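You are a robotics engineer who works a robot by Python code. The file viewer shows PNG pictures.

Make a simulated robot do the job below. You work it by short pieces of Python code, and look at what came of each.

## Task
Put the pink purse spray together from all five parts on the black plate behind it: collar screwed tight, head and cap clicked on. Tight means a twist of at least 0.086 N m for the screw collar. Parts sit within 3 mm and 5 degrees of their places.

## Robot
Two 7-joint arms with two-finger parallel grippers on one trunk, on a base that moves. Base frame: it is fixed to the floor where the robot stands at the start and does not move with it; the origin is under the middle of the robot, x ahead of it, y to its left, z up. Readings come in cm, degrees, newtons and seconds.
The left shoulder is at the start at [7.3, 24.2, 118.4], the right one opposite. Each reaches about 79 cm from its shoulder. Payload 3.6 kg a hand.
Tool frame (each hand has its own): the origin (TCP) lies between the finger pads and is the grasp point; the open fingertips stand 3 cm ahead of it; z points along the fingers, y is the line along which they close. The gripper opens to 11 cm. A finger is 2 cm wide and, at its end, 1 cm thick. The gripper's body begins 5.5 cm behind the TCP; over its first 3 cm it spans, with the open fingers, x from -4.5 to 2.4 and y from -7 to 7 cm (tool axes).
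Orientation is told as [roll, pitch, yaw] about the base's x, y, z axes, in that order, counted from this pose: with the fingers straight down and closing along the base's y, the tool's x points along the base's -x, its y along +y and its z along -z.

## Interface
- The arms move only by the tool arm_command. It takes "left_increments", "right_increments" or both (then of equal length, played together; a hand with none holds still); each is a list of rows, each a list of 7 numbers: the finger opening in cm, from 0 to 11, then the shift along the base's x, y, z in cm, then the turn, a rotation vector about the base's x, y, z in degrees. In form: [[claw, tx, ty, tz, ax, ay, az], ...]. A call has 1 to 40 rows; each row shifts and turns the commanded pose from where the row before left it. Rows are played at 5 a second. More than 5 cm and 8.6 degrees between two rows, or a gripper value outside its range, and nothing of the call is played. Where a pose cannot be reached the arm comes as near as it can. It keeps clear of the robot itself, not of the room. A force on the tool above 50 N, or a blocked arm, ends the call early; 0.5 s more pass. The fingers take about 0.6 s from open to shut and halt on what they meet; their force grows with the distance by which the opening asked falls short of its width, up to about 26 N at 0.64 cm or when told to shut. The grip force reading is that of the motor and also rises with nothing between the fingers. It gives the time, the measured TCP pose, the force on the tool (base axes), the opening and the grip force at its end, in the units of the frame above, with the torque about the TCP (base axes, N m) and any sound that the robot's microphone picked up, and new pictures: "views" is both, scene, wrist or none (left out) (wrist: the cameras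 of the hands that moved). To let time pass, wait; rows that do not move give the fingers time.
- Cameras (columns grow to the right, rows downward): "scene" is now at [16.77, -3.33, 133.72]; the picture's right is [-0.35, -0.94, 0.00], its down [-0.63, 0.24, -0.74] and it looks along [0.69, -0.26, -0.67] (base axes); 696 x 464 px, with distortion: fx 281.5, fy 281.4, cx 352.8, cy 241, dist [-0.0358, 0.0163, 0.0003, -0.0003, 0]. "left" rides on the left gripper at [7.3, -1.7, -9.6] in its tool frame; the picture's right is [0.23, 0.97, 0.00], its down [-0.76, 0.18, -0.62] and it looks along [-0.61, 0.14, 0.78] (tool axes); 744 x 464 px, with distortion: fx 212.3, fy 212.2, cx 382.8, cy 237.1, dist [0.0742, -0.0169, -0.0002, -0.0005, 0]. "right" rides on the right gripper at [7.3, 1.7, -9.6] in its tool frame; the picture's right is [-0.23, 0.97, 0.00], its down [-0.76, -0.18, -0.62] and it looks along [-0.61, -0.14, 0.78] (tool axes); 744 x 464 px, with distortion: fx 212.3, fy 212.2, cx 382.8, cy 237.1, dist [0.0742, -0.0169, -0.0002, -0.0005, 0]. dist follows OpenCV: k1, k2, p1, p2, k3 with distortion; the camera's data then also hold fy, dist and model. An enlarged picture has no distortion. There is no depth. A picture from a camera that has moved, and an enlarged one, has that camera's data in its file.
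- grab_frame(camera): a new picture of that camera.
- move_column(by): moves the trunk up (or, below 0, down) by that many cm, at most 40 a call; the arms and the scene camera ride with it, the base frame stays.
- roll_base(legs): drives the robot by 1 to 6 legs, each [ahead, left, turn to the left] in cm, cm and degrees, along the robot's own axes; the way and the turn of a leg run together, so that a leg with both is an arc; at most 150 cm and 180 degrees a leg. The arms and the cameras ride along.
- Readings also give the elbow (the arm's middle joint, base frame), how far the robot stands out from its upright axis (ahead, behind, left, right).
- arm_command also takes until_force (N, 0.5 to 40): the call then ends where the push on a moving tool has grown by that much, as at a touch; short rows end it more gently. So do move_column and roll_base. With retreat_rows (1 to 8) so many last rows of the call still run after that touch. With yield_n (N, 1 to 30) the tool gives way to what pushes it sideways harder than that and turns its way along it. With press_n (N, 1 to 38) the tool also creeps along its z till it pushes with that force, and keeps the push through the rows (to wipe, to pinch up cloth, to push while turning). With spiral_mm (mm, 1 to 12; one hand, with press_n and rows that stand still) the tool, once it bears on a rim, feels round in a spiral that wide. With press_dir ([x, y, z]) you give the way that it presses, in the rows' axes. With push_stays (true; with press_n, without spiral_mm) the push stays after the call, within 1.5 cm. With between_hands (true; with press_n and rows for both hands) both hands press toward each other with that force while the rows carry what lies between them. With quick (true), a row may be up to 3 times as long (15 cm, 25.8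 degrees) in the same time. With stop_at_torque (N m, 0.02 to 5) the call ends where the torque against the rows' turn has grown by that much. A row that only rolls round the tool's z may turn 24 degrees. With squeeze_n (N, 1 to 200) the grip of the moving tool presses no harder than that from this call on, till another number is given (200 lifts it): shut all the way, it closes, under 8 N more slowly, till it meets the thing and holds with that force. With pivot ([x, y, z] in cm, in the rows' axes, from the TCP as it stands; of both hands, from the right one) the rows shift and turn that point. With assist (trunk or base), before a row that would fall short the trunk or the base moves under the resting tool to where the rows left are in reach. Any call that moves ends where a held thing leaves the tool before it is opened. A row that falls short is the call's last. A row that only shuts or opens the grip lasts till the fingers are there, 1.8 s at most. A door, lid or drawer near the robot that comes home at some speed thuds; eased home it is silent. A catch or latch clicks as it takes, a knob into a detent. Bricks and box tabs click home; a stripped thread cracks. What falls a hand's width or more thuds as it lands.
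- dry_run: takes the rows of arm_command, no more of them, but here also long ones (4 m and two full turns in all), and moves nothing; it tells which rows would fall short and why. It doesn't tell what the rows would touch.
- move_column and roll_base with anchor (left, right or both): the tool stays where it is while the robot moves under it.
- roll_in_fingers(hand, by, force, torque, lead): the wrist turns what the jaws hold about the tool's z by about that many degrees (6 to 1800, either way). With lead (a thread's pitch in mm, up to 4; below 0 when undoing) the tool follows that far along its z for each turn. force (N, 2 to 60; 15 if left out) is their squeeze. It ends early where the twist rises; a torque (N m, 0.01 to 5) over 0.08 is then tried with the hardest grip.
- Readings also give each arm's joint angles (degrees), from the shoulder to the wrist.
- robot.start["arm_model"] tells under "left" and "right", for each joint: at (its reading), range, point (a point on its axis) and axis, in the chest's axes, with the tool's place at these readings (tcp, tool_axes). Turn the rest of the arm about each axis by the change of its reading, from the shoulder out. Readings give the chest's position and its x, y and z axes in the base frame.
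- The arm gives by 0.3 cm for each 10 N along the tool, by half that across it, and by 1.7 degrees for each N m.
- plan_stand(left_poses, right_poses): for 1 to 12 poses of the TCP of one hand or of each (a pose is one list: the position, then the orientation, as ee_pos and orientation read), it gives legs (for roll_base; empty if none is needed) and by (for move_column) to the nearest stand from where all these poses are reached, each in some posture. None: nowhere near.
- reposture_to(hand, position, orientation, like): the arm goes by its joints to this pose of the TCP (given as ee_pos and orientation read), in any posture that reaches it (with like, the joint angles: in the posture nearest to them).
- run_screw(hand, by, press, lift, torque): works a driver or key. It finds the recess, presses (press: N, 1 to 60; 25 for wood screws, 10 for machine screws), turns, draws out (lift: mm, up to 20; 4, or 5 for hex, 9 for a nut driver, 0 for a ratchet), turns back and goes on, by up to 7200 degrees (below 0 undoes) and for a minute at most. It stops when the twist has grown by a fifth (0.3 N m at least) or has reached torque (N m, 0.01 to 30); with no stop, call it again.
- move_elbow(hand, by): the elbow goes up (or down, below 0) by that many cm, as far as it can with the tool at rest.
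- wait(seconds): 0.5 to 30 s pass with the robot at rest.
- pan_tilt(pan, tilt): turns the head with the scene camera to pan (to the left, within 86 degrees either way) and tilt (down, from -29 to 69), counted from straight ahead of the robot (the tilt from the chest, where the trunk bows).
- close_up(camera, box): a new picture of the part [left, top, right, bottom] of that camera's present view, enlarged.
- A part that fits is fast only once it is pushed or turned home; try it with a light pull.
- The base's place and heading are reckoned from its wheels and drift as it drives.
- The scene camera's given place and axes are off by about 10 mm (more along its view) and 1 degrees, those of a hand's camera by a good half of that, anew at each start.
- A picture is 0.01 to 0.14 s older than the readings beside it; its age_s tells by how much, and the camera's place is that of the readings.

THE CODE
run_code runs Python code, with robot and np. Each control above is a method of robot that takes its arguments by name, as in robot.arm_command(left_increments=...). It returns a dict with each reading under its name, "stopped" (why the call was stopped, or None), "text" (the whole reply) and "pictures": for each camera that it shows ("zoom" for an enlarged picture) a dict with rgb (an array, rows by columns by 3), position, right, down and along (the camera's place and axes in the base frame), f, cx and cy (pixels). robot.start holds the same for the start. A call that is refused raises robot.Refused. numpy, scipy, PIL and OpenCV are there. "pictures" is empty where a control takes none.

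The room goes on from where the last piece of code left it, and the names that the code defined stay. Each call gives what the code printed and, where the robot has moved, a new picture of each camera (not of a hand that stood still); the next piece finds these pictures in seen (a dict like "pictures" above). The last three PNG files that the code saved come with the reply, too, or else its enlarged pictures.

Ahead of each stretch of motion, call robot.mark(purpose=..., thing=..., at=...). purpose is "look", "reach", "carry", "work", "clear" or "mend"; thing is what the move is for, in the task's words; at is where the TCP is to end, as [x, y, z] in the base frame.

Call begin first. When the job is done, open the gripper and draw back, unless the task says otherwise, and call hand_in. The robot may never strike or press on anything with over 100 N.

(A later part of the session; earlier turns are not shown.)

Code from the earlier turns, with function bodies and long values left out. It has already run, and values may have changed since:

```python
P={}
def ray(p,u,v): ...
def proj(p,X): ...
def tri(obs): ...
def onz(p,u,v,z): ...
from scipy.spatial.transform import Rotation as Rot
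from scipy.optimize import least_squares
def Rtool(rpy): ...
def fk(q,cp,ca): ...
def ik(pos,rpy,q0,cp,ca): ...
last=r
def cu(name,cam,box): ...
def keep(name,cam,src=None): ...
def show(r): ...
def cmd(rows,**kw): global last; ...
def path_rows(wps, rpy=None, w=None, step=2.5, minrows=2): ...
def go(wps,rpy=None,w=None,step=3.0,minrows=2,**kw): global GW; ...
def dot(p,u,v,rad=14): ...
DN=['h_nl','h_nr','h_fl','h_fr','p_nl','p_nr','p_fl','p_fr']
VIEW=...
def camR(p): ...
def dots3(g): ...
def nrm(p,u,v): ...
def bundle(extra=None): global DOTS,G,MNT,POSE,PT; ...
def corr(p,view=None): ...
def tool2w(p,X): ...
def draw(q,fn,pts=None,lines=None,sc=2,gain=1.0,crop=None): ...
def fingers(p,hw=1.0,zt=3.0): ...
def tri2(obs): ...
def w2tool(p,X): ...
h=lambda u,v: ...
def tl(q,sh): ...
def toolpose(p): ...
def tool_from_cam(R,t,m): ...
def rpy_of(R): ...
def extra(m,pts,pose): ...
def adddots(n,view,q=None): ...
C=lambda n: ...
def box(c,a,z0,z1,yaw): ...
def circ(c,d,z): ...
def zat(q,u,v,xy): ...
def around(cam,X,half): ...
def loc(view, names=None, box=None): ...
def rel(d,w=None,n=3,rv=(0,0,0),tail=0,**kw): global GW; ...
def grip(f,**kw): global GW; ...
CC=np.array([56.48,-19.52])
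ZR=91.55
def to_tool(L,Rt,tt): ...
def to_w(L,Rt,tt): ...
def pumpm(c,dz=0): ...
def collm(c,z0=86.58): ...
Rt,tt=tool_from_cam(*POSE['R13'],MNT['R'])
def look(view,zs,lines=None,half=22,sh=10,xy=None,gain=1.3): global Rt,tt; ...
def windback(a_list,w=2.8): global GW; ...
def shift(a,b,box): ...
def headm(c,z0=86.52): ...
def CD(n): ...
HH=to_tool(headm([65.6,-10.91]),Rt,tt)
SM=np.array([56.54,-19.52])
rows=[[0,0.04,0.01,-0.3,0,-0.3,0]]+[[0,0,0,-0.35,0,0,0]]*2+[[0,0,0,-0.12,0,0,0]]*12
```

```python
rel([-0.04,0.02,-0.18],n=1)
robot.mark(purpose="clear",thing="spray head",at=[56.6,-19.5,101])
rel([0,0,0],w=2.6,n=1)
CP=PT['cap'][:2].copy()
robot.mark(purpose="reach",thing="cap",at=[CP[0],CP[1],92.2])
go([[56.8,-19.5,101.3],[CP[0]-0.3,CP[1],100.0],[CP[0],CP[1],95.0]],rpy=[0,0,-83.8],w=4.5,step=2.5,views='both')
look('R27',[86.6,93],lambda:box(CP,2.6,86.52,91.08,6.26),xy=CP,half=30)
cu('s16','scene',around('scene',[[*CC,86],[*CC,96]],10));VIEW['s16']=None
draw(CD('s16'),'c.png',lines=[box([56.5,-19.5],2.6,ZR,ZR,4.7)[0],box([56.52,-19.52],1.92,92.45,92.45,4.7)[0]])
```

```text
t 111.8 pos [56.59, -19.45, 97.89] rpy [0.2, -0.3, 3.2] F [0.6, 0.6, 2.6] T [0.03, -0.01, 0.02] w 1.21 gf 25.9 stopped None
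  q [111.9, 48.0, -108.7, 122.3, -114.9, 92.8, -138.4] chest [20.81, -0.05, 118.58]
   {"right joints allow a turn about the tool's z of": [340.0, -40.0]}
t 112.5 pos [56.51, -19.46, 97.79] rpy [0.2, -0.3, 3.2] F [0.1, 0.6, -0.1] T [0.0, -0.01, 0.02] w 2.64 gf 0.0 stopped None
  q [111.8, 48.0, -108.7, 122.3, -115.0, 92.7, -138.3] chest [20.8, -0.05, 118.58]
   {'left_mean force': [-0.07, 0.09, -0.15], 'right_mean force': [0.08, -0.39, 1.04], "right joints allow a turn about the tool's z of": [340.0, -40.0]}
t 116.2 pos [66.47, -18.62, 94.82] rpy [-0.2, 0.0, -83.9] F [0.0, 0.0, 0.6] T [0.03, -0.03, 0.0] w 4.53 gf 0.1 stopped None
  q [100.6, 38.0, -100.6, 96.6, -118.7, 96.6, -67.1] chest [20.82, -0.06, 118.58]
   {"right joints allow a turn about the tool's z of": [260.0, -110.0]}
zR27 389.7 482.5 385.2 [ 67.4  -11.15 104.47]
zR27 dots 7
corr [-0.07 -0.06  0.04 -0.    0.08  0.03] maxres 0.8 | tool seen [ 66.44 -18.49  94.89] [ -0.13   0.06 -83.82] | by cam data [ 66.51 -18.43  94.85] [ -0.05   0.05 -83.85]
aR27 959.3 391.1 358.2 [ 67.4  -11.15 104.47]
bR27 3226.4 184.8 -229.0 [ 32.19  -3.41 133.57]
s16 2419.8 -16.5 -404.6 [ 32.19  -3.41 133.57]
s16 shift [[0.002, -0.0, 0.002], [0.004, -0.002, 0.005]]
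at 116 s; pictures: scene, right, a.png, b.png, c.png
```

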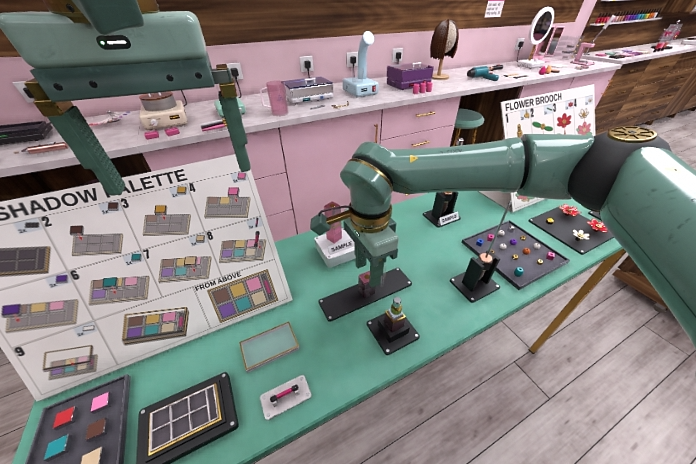

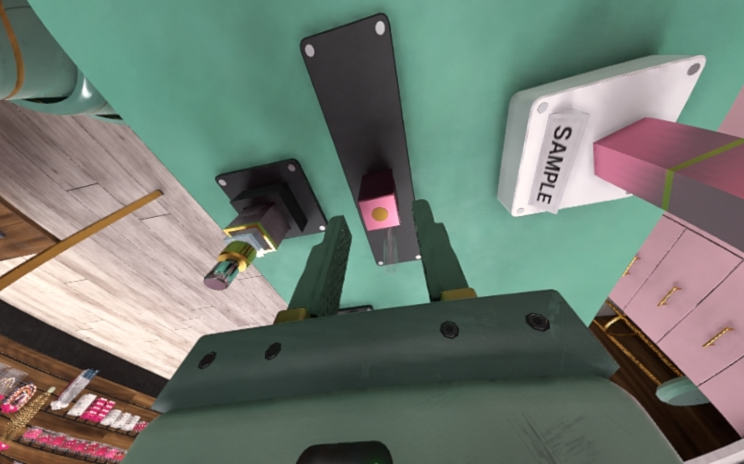

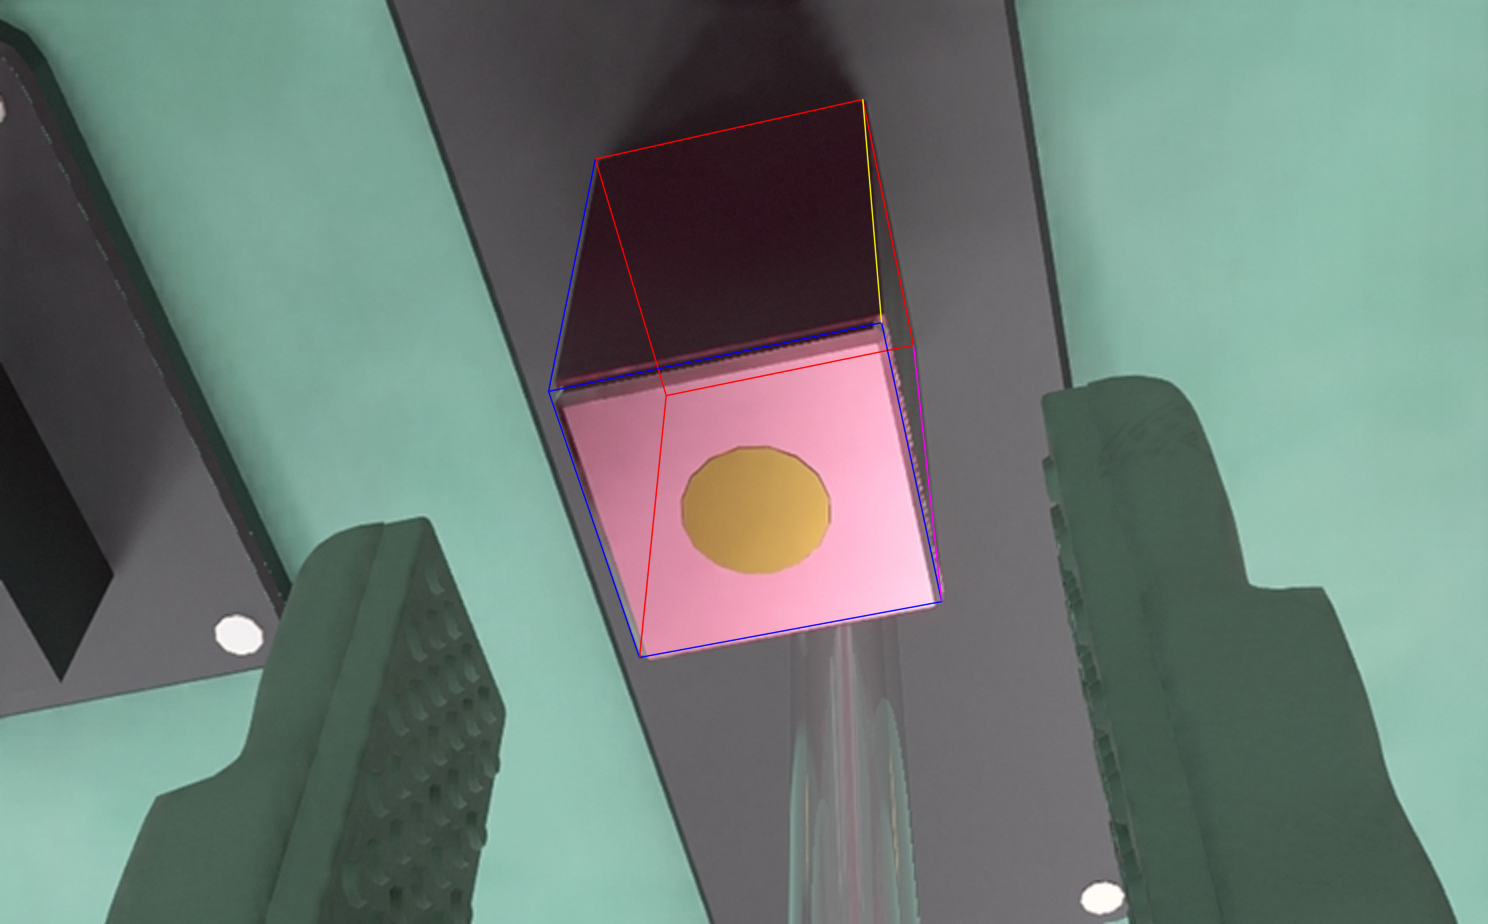

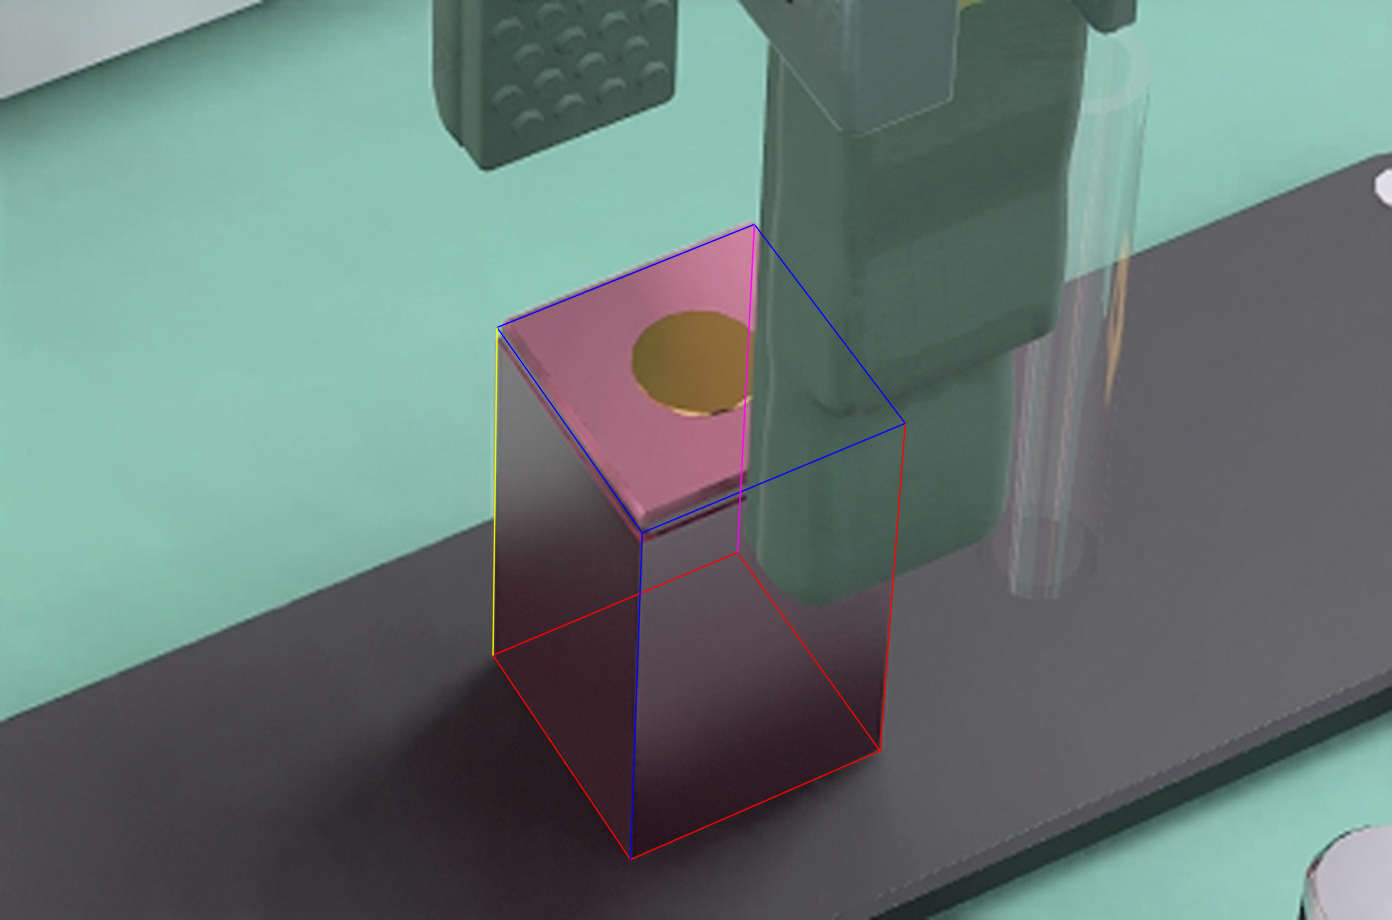

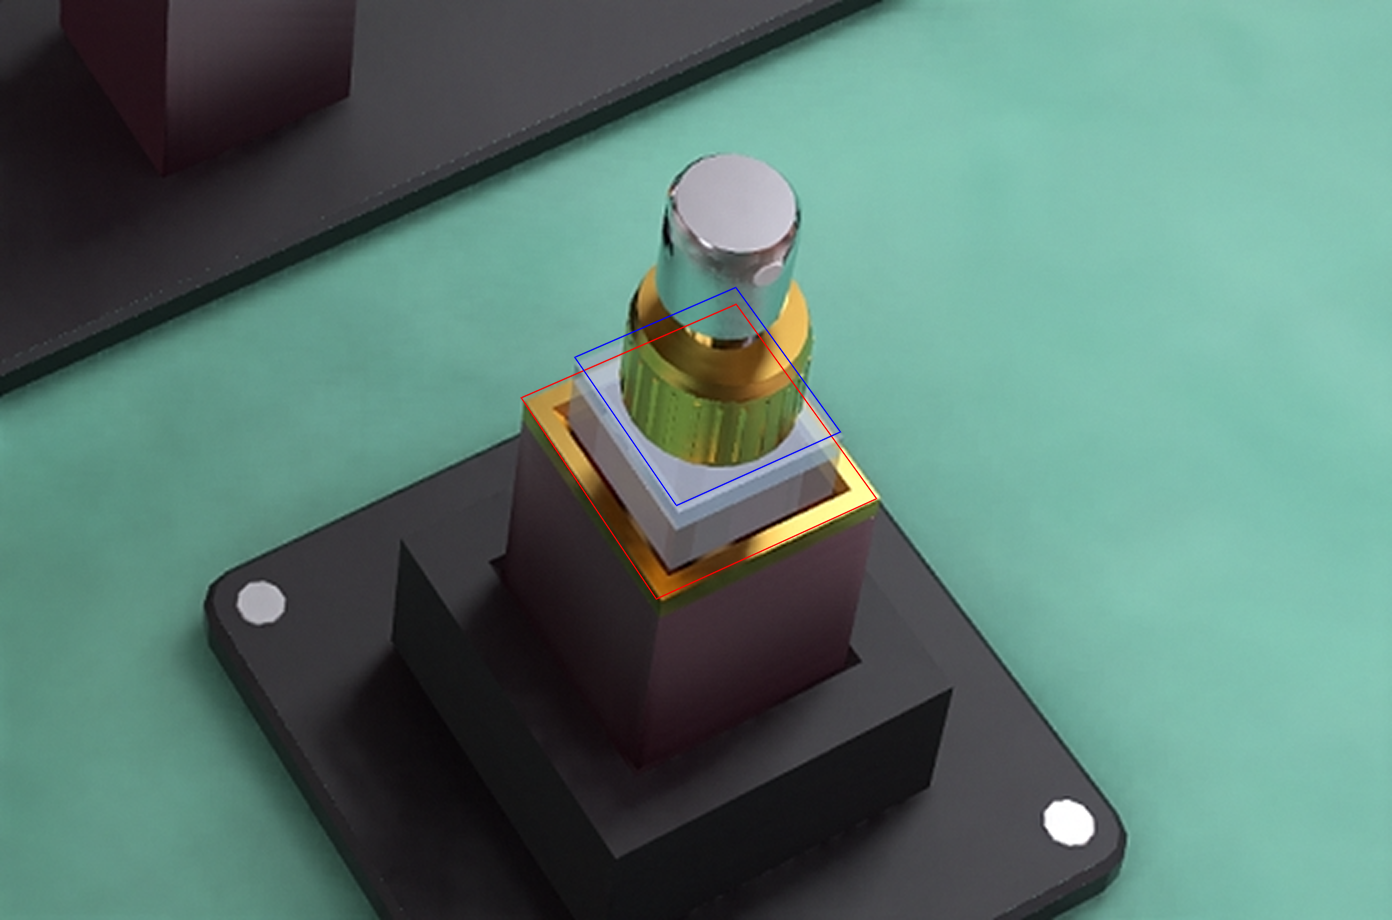

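```python
cu('l4','left',[175,0,270,70]);VIEW['l4']=None
cu('r27','right',around('right',[[*CC,89],[*CC,96]],25));VIEW['r27']='R27'
rel([-0.03,0.04,-2.7],w=3.7,n=4)
grip(200,views='both')
look('R28',[86.6,93],lambda:box([66.40,-18.45],2.6,86.52,91.03,6.26),xy=CP,half=30)
Lz=[box([56.5,-19.52],2.6,ZR,ZR,5)[0],box([56.5,-19.52],1.92,92.38,92.38,4)[0]]
draw(CD('l4'),'b.png',lines=Lz,crop=(100,0,500,300),sc=3);draw(C('r27'),'c.png',lines=Lz)
```

```text
l4 1492.4 1423.5 1558.4 [ 55.82   2.57 132.41]
r27 847.3 930.9 153.5 [ 67.4  -11.15 104.47]
t 117.4 pos [66.54, -18.64, 92.11] rpy [-0.2, 0.0, -83.9] F [-1.0, -0.8, 0.6] T [0.0, -0.04, -0.01] w 3.7 gf 0.1 stopped None
  q [97.4, 37.3, -101.2, 95.3, -119.9, 93.7, -66.0] chest [20.81, -0.05, 118.58]
   {"right joints allow a turn about the tool's z of": [260.0, -110.0]}
t 118.2 pos [66.51, -18.61, 92.14] rpy [-0.2, 0.0, -83.9] F [-0.7, 1.1, 0.3] T [0.0, 0.01, 0.0] w 2.55 gf 26.3 stopped None
  q [97.5, 37.3, -101.2, 95.4, -119.9, 93.7, -66.0] chest [20.82, -0.05, 118.58]
   {'left_mean force': [0.13, 0.11, 0.11], 'right_mean force': [-0.33, 0.01, 0.11], "right joints allow a turn about the tool's z of": [260.0, -110.0]}
zR28 360.5 489.1 359.2 [ 67.69 -11.02 101.81]
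zR28 dots 1
corr [-0.22 -0.04  0.07 -0.03  0.03 -0.03] maxres 2.2 | tool seen [ 66.53 -18.34  92.26] [ -0.26   0.06 -83.96] | by cam data [ 66.76 -18.3   92.19] [ -0.23   0.09 -83.93]
aR28 842.9 404.7 248.8 [ 67.69 -11.02 101.81]
bR28 3226.4 184.8 -229.0 [ 32.19  -3.41 133.57]
l4 shift [[-0.073, -0.007, -0.057], [-0.068, -0.017, -0.055]]
at 118 s; pictures: scene, right, a.png, b.png, c.png
```

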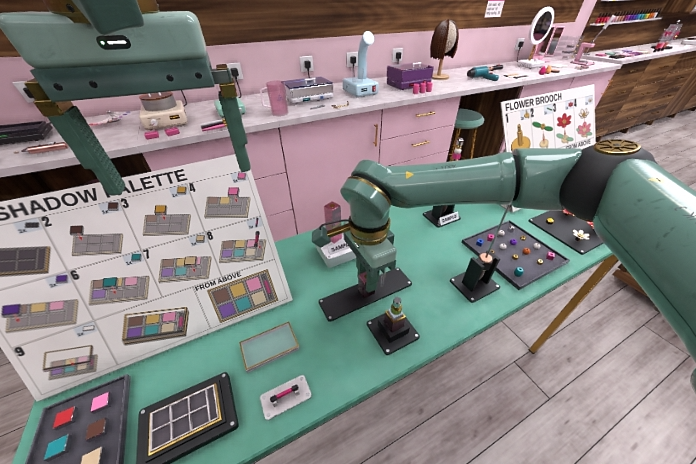

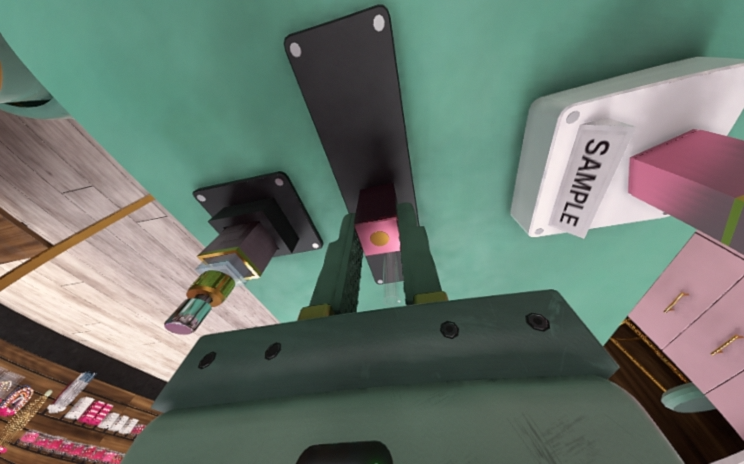

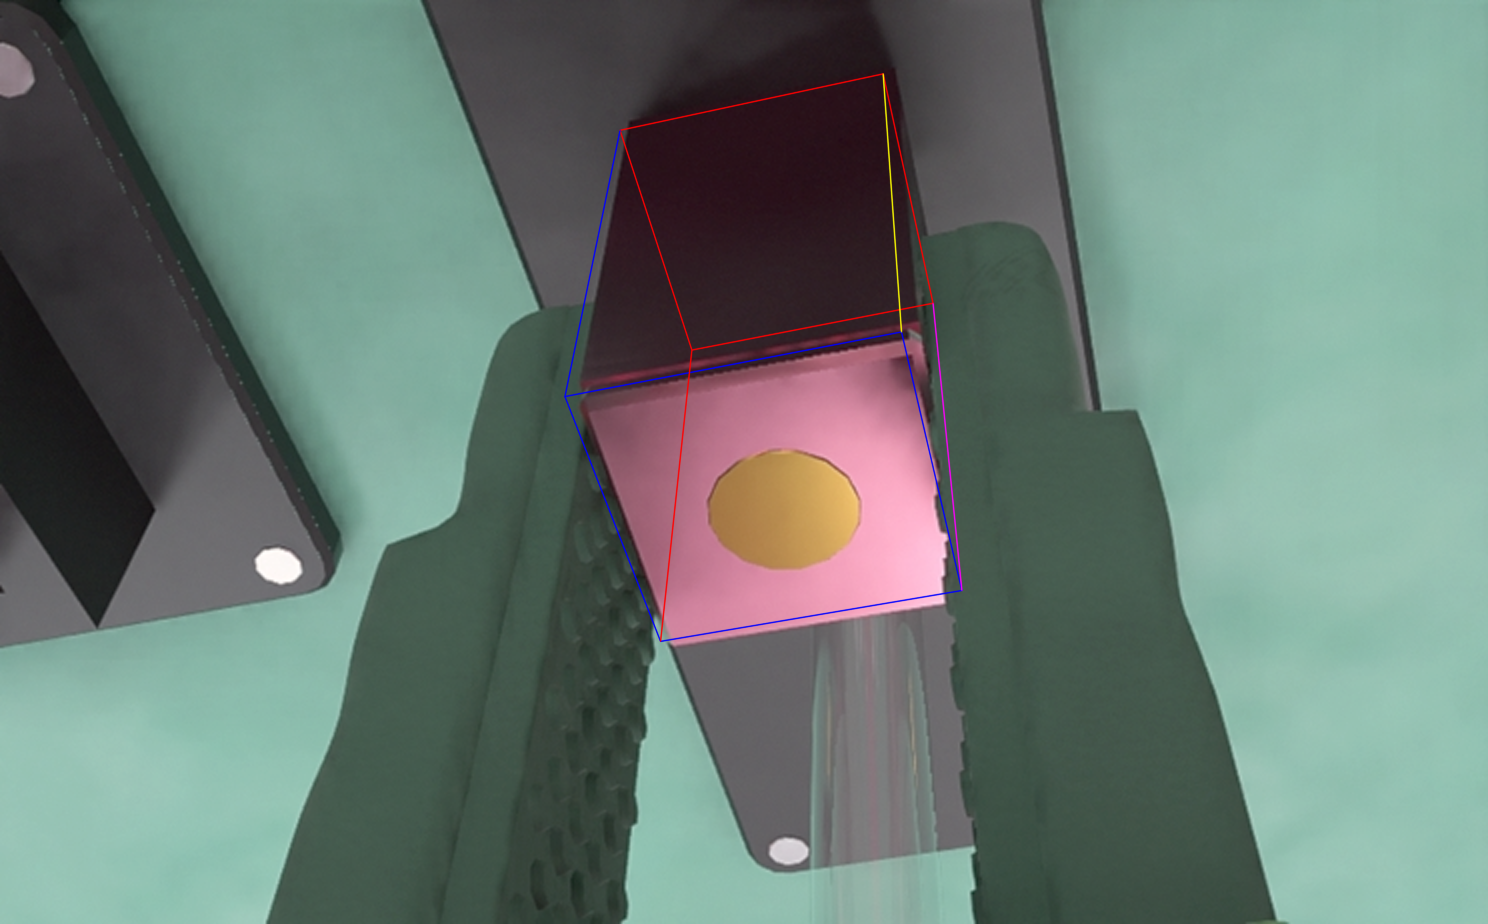

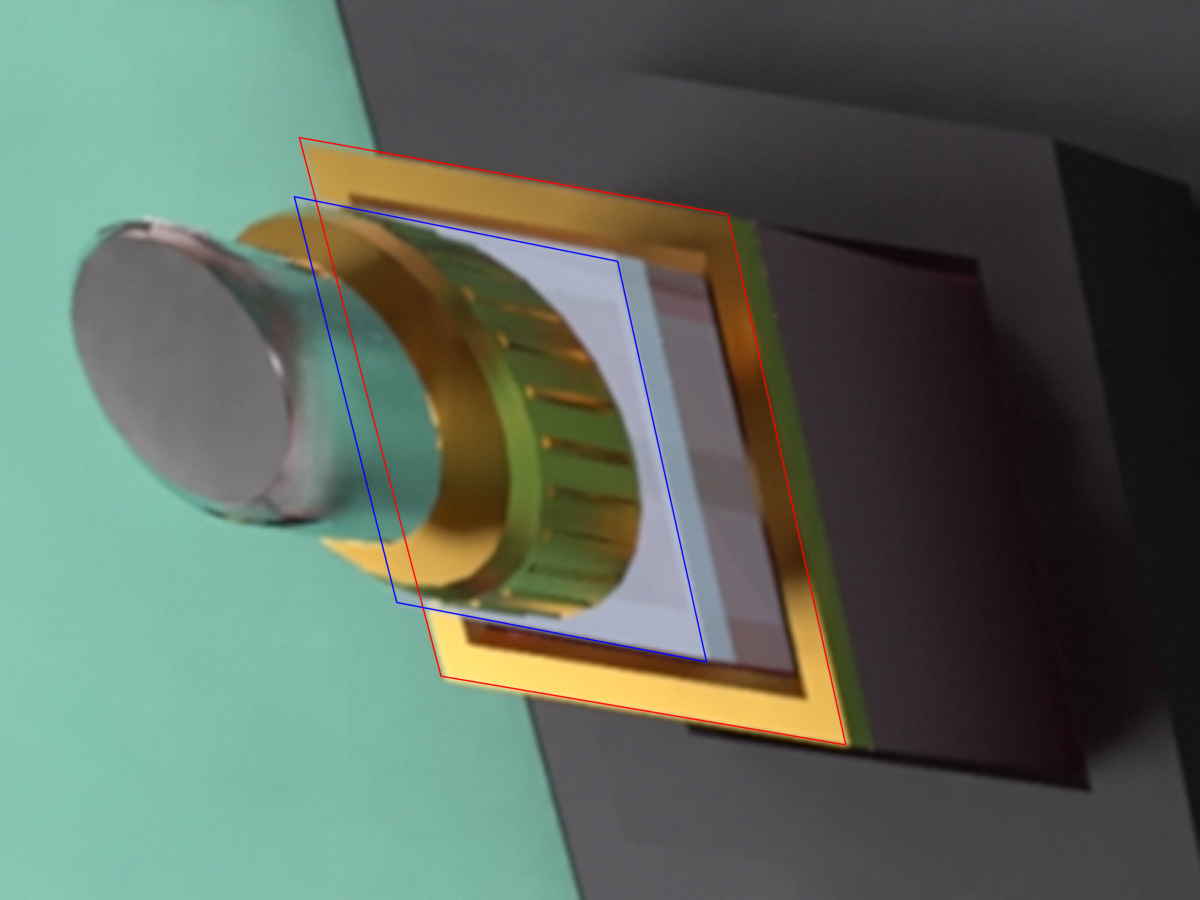

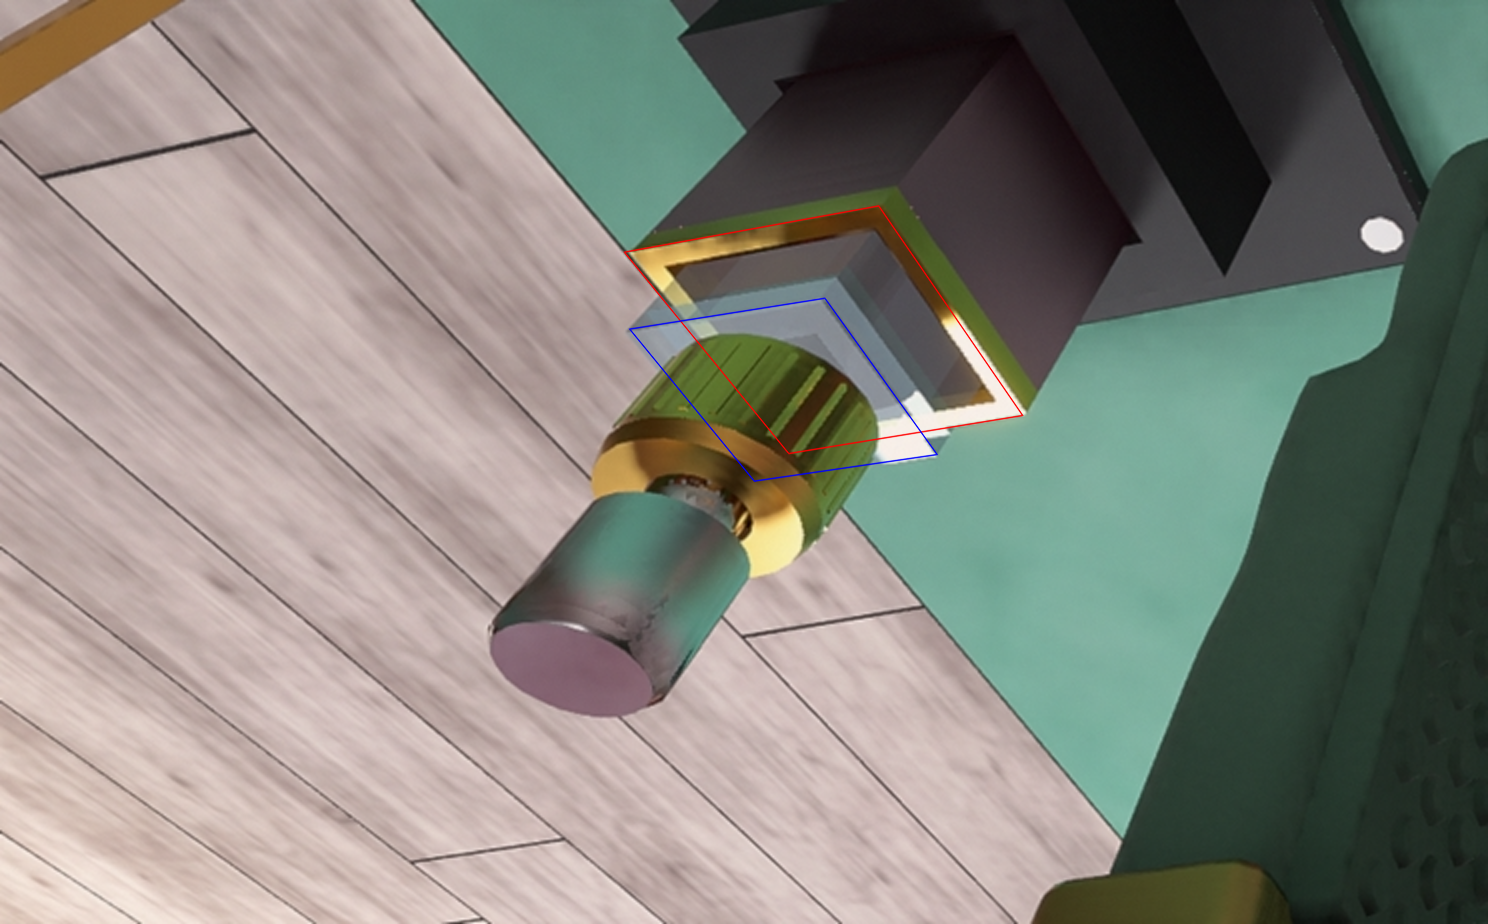

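```python
def loc(view,names=None,box=None):
    n='z'+view
    if names is None:
        cu(n,'right',box or around('right',[DOTS[k] for k in DN],15));names=[n]
    q0=corr(P[names[0]]);Rq=camR(q0);n=names[0];VIEW[n]=view
    def find(q):
        ob=[]
        for k in DN:
            u,v=proj(q,DOTS[k])[0];rad=int(0.45*q['f']/((DOTS[k]-q['position'])@q['along']))+4
            d=dot(P[n],u,v,rad)
            if d is not None and np.hypot(d[0]-u,d[1]-v)<rad*0.5: ob.append((n,k,d[0],d[1],0.3))
        return ob
    ob=max((find(dict(q0,position=q0['position']+[a,b,0])) for a in(0,-.15,.15,-.3,.3) for b in(0,-.15,.15,-.3,.3)),key=len)
    def f(x):
        R=Rot.from_rotvec(x[3:],degrees=True).as_matrix()@Rq;t=q0['position']+x[:3];r=[x/[.15,.15,.15,.1,.1,.1]]
        for o in ob:
            c=R.T@(DOTS[o[1]]-t);r.append((c[:2]/c[2]-nrm(P[n],o[2],o[3]))*P[n]['f']/0.4)
        return np.concatenate(r)
    s=least_squares(f,np.zeros(6),loss='soft_l1');x=s.x
    POSE[view]=(Rot.from_rotvec(x[3:],degrees=True).as_matrix()@Rq,q0['position']+x[:3])
    Rt,tt=tool_from_cam(*POSE[view],MNT['R'])
    print(len(ob),'dots; corr',x,'maxres',np.abs(s.fun).max().round(1),'| tool seen',tt,rpy_of(Rt))
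    return Rt,tt
Rt,tt=loc('R28',['zR28'])
X=onz(C('aR28'),*h(784,509),91.24);print('disc',X,(X-tt)@Rt)
b1=onz(C('aR28'),*h(630,123),86.52);b2=onz(C('aR28'),*h(894,68),86.52);print(b1,b2,(b1+b2)/2+1.3*np.array([np.sin(np.radians(6.1)),-np.cos(np.radians(6.1)),0]))
HC=to_tool(box(X,2.6,86.52,91.03,rpy_of(Rt)[2]+90),Rt,tt)
dxy=(tt-X)[:2];assert np.abs(dxy).max()<0.25
CC=np.array([56.51,-19.52]);off=np.array(last['right_ee_pos'])-tt;tg=np.r_[CC+dxy,tt[2]+96.2-86.52]
robot.mark(purpose="carry",thing="cap onto the purse spray",at=[tg[0],tg[1],97.25])
p=np.array(last['right_ee_pos'])
go([p+[0,0,10.6],tg+off+[0.7,0.1,1.0],tg+off],rpy=[-0.2,0,-85.2],step=2.5,views='both')
look('R29',[90,100],lambda:to_w(HC,Rt,tt)+[box(CC,2.6,ZR,ZR,5.2)[0]],half=30)
print([l[:4].mean(0) for l in to_w(HC,Rt,tt)[:2]])
```

```text
6 dots; corr [-0.28 -0.13 -0.   -0.    0.04  0.07] maxres 1.9 | tool seen [ 66.48 -18.43  92.19] [ -0.27   0.09 -83.86]
disc [ 66.47 -18.45  91.24] [-0.02 -0.01  0.95]
[ 65.04 -17.3   86.52] [ 67.61 -17.03  86.52] [ 66.47 -18.46  86.52]
t 121.1 pos [56.46, -19.6, 101.91] rpy [-0.4, -0.2, -84.9] F [0.6, 0.1, -0.2] T [-0.01, -0.02, 0.0] w 2.55 gf 26.4 stopped None
  q [109.7, 49.0, -97.7, 121.8, -116.5, 105.5, -56.3] chest [20.81, -0.06, 118.58]
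   {"right joints allow a turn about the tool's z of": [260.0, -120.0]}
zR29 455.3 279.8 478.5 [ 57.66 -12.08 111.51]
6 dots; corr [-0.03 -0.04 -0.   -0.    0.01  0.05] maxres 0.5 | tool seen [ 56.55 -19.43 101.92] [ -0.44  -0.19 -84.87]
aR29 839.7 382.8 371.1 [ 57.66 -12.08 111.51]
bR29 2294.7 -13.7 -261.4 [ 32.19  -3.41 133.57]
[array([ 56.52, -19.48,  96.26]), array([ 56.53, -19.45, 100.77])]
at 121 s; pictures: scene, right, a.png, b.png
```

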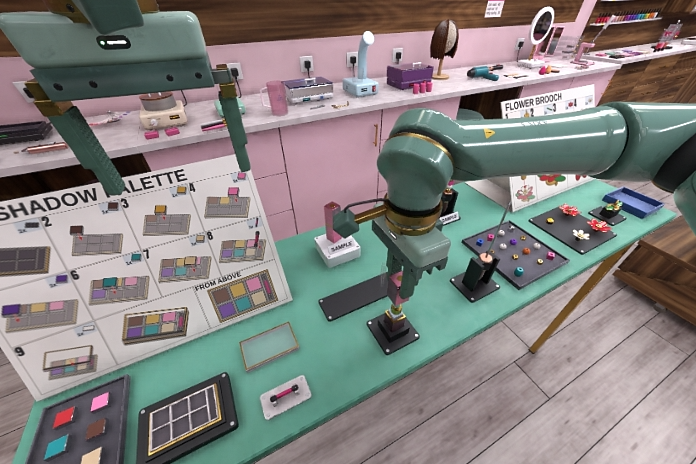

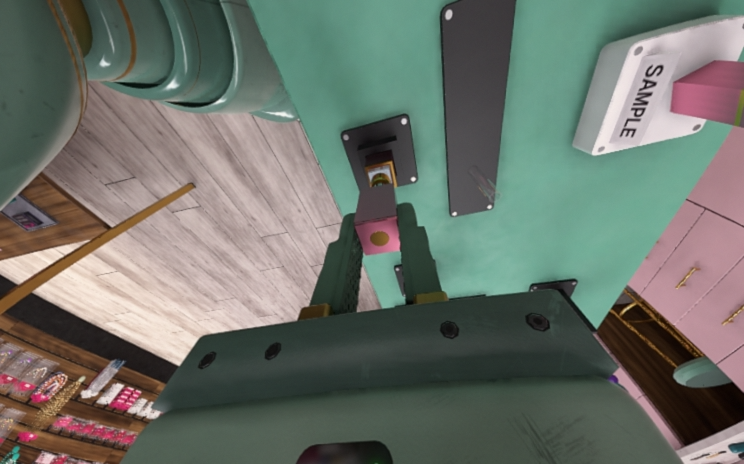

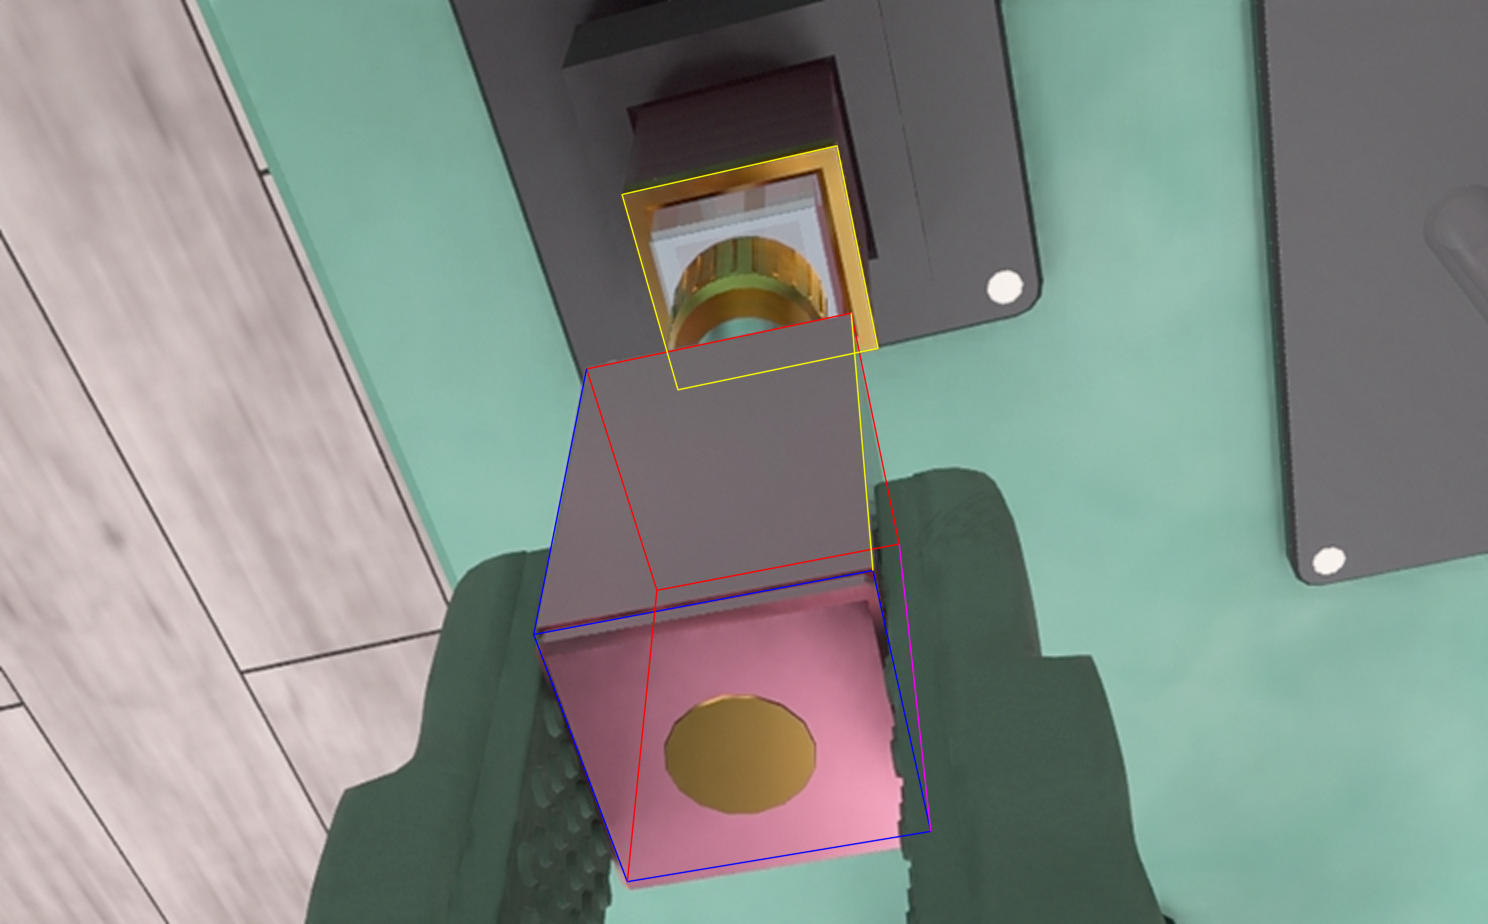

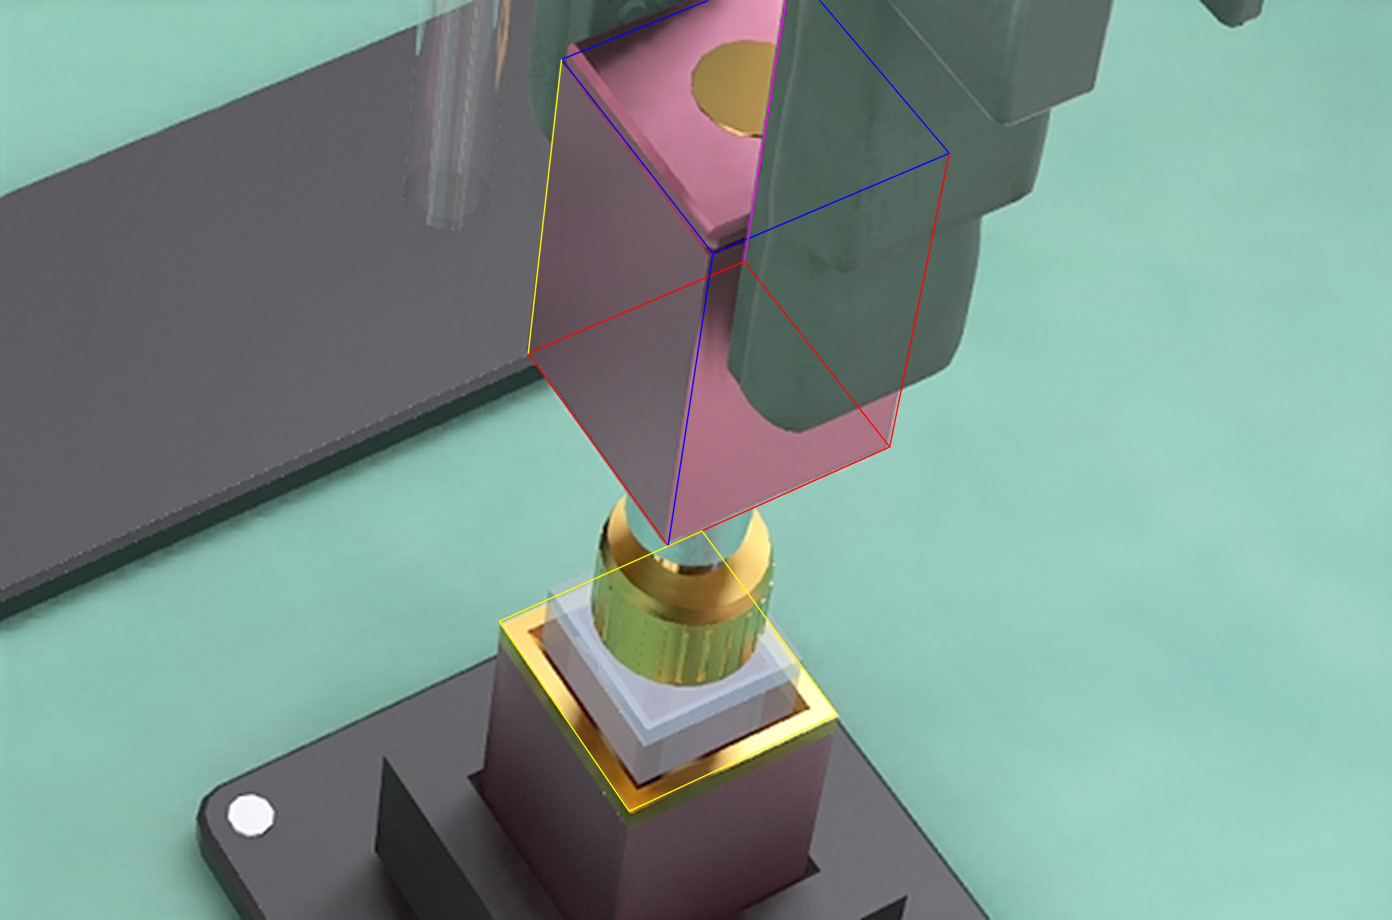

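```python
rows=[[0,0.0,-0.06,-0.3,0.15,0.15,-0.3]]+[[0,0,0,-0.5,0,0,0]]*5+[[0,0,0,-0.3,0,0,0]]*2+[[0,0,0,-0.14,0,0,0]]*11
cmd(rows,until_force=4,views='both')
look('R30',[89,97],lambda:to_w(HC,Rt,tt)[:1]+[box(CC,2.6,ZR,ZR,5.2)[0]],half=25)
print([l[:4].mean(0) for l in to_w(HC,Rt,tt)[:2]])
```

```text
t 125.5 pos [56.42, -19.69, 97.31] rpy [-0.4, -0.2, -85.3] F [0.1, 0.8, 1.7] T [0.05, 0.03, 0.04] w 2.55 gf 26.4 stopped stopped in row 19 (right hand): the force on the tool changed by as much as was asked; the commanded pose now lies on the row's line, as far along as the tool got
  q [103.8, 49.0, -100.0, 121.9, -120.9, 100.4, -53.0] chest [20.79, -0.05, 118.58]
   {"right joints allow a turn about the tool's z of": [250.0, -120.0], 'stopped in row 19 (right hand)': "the force on the tool changed by as much as was asked; the commanded pose now lies on the row's line, as far along as the tool got"}
zR30 417.4 263.7 438.4 [ 57.73 -12.2  106.85]
5 dots; corr [-0.03 -0.01 -0.03  0.02  0.02  0.03] maxres 0.3 | tool seen [ 56.55 -19.53  97.25] [ -0.5   -0.26 -85.37]
aR30 905.1 387.9 321.5 [ 57.73 -12.2  106.85]
bR30 2672.5 -63.4 -408.6 [ 32.16  -3.4  133.57]
[array([ 56.51, -19.58,  91.58]), array([ 56.53, -19.55,  96.09])]
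at 126 s; pictures: scene, right, a.png, b.png
```

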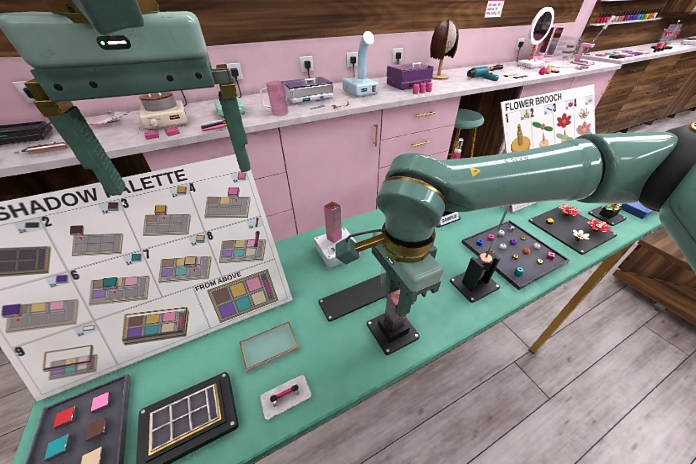

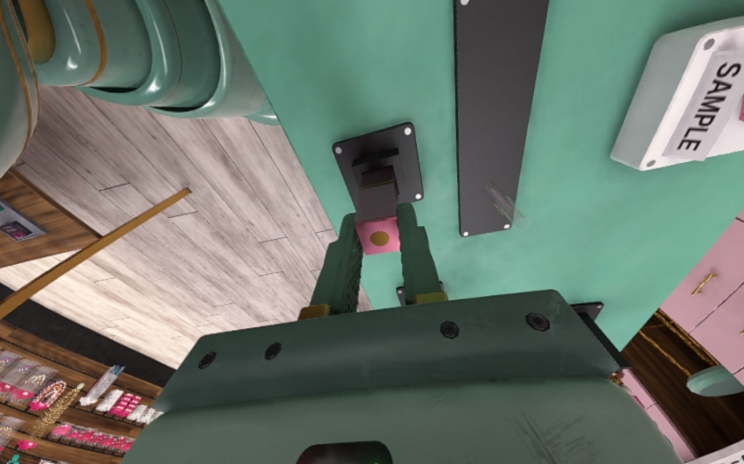

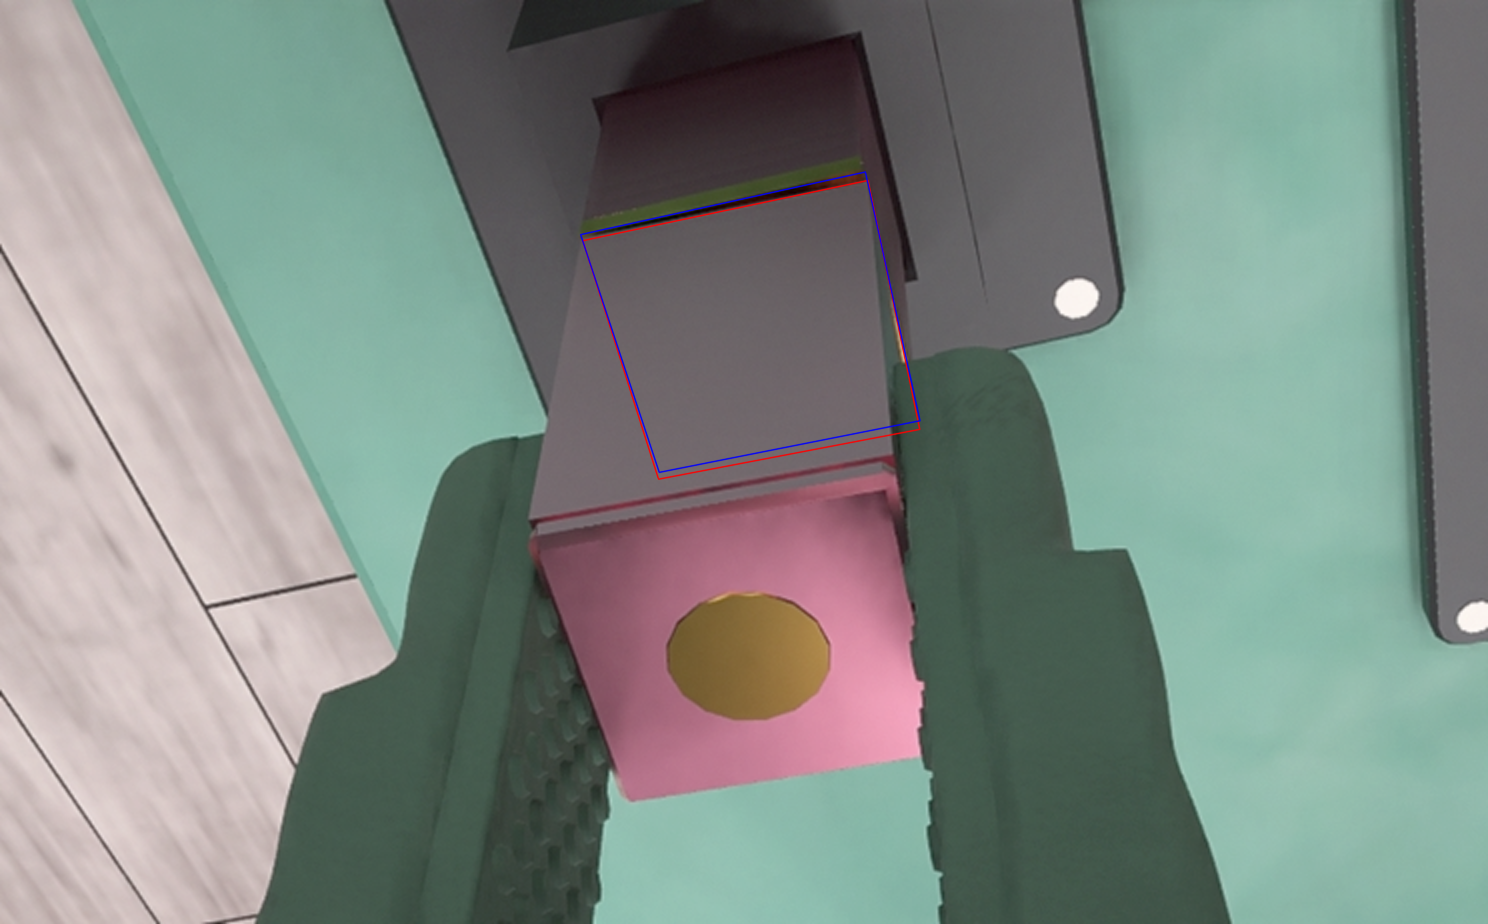

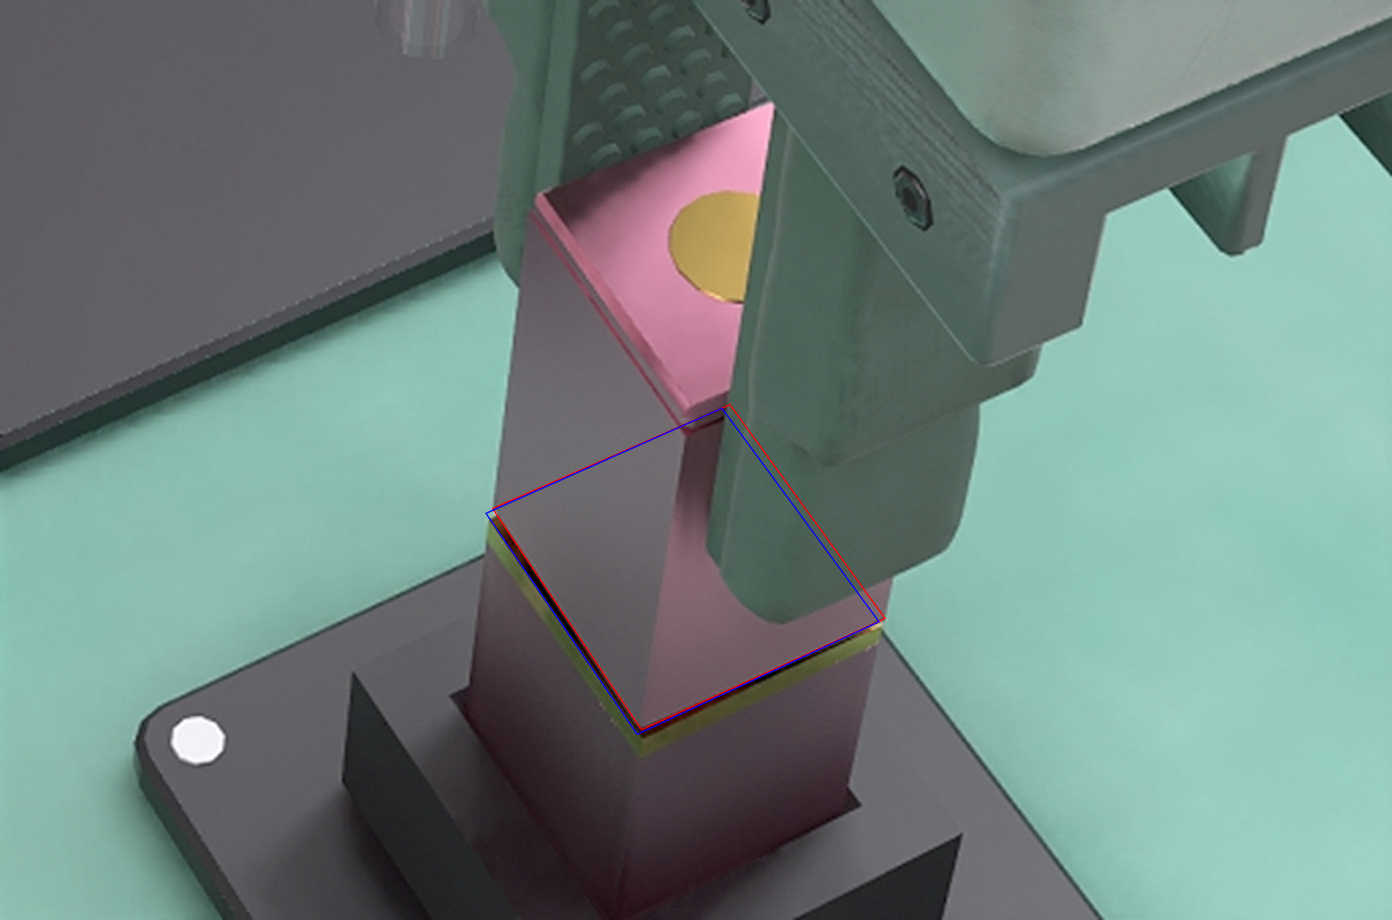

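```python
robot.mark(purpose="work",thing="cap",at=[56.53,-19.5,97.15])
cmd([[0,0,0.025,-0.1,0.1,0,0]]*2+[[0,0,0,-0.1,0,0,0]]*8,until_force=20,views='both')
look('R31',[89,97],None,half=25)
print([l[:4].mean(0) for l in to_w(HC,Rt,tt)[:2]])
```

```text
t 128.4 pos [56.41, -19.58, 97.13] rpy [0.1, 0.1, -85.6] F [-0.3, -0.1, 2.1] T [-0.02, 0.01, -0.02] w 2.55 gf 25.8 stopped stopped in row 10 (right hand): the force on the tool changed by as much as was asked; the commanded pose now lies on the row's line, as far along as the tool got
  q [103.5, 49.2, -99.9, 122.3, -121.4, 100.0, -52.5] chest [20.79, -0.05, 118.57]
   {"right joints allow a turn about the tool's z of": [250.0, -120.0], 'heard': 'snap', 'stopped in row 10 (right hand)': "the force on the tool changed by as much as was asked; the commanded pose now lies on the row's line, as far along as the tool got"}
zR31 417.4 268.2 438.4 [ 57.74 -12.36 106.73]
5 dots; corr [-0.13  0.11  0.03  0.01  0.01 -0.03] maxres 0.9 | tool seen [ 56.52 -19.51  97.14] [ -0.02   0.04 -85.47]
aR31 905.1 392.3 317.5 [ 57.74 -12.36 106.73]
bR31 2672.5 -63.4 -408.6 [ 32.16  -3.4  133.57]
[array([ 56.53, -19.53,  91.47]), array([ 56.51, -19.53,  95.98])]
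at 128 s; pictures: scene, a.png, b.png
```

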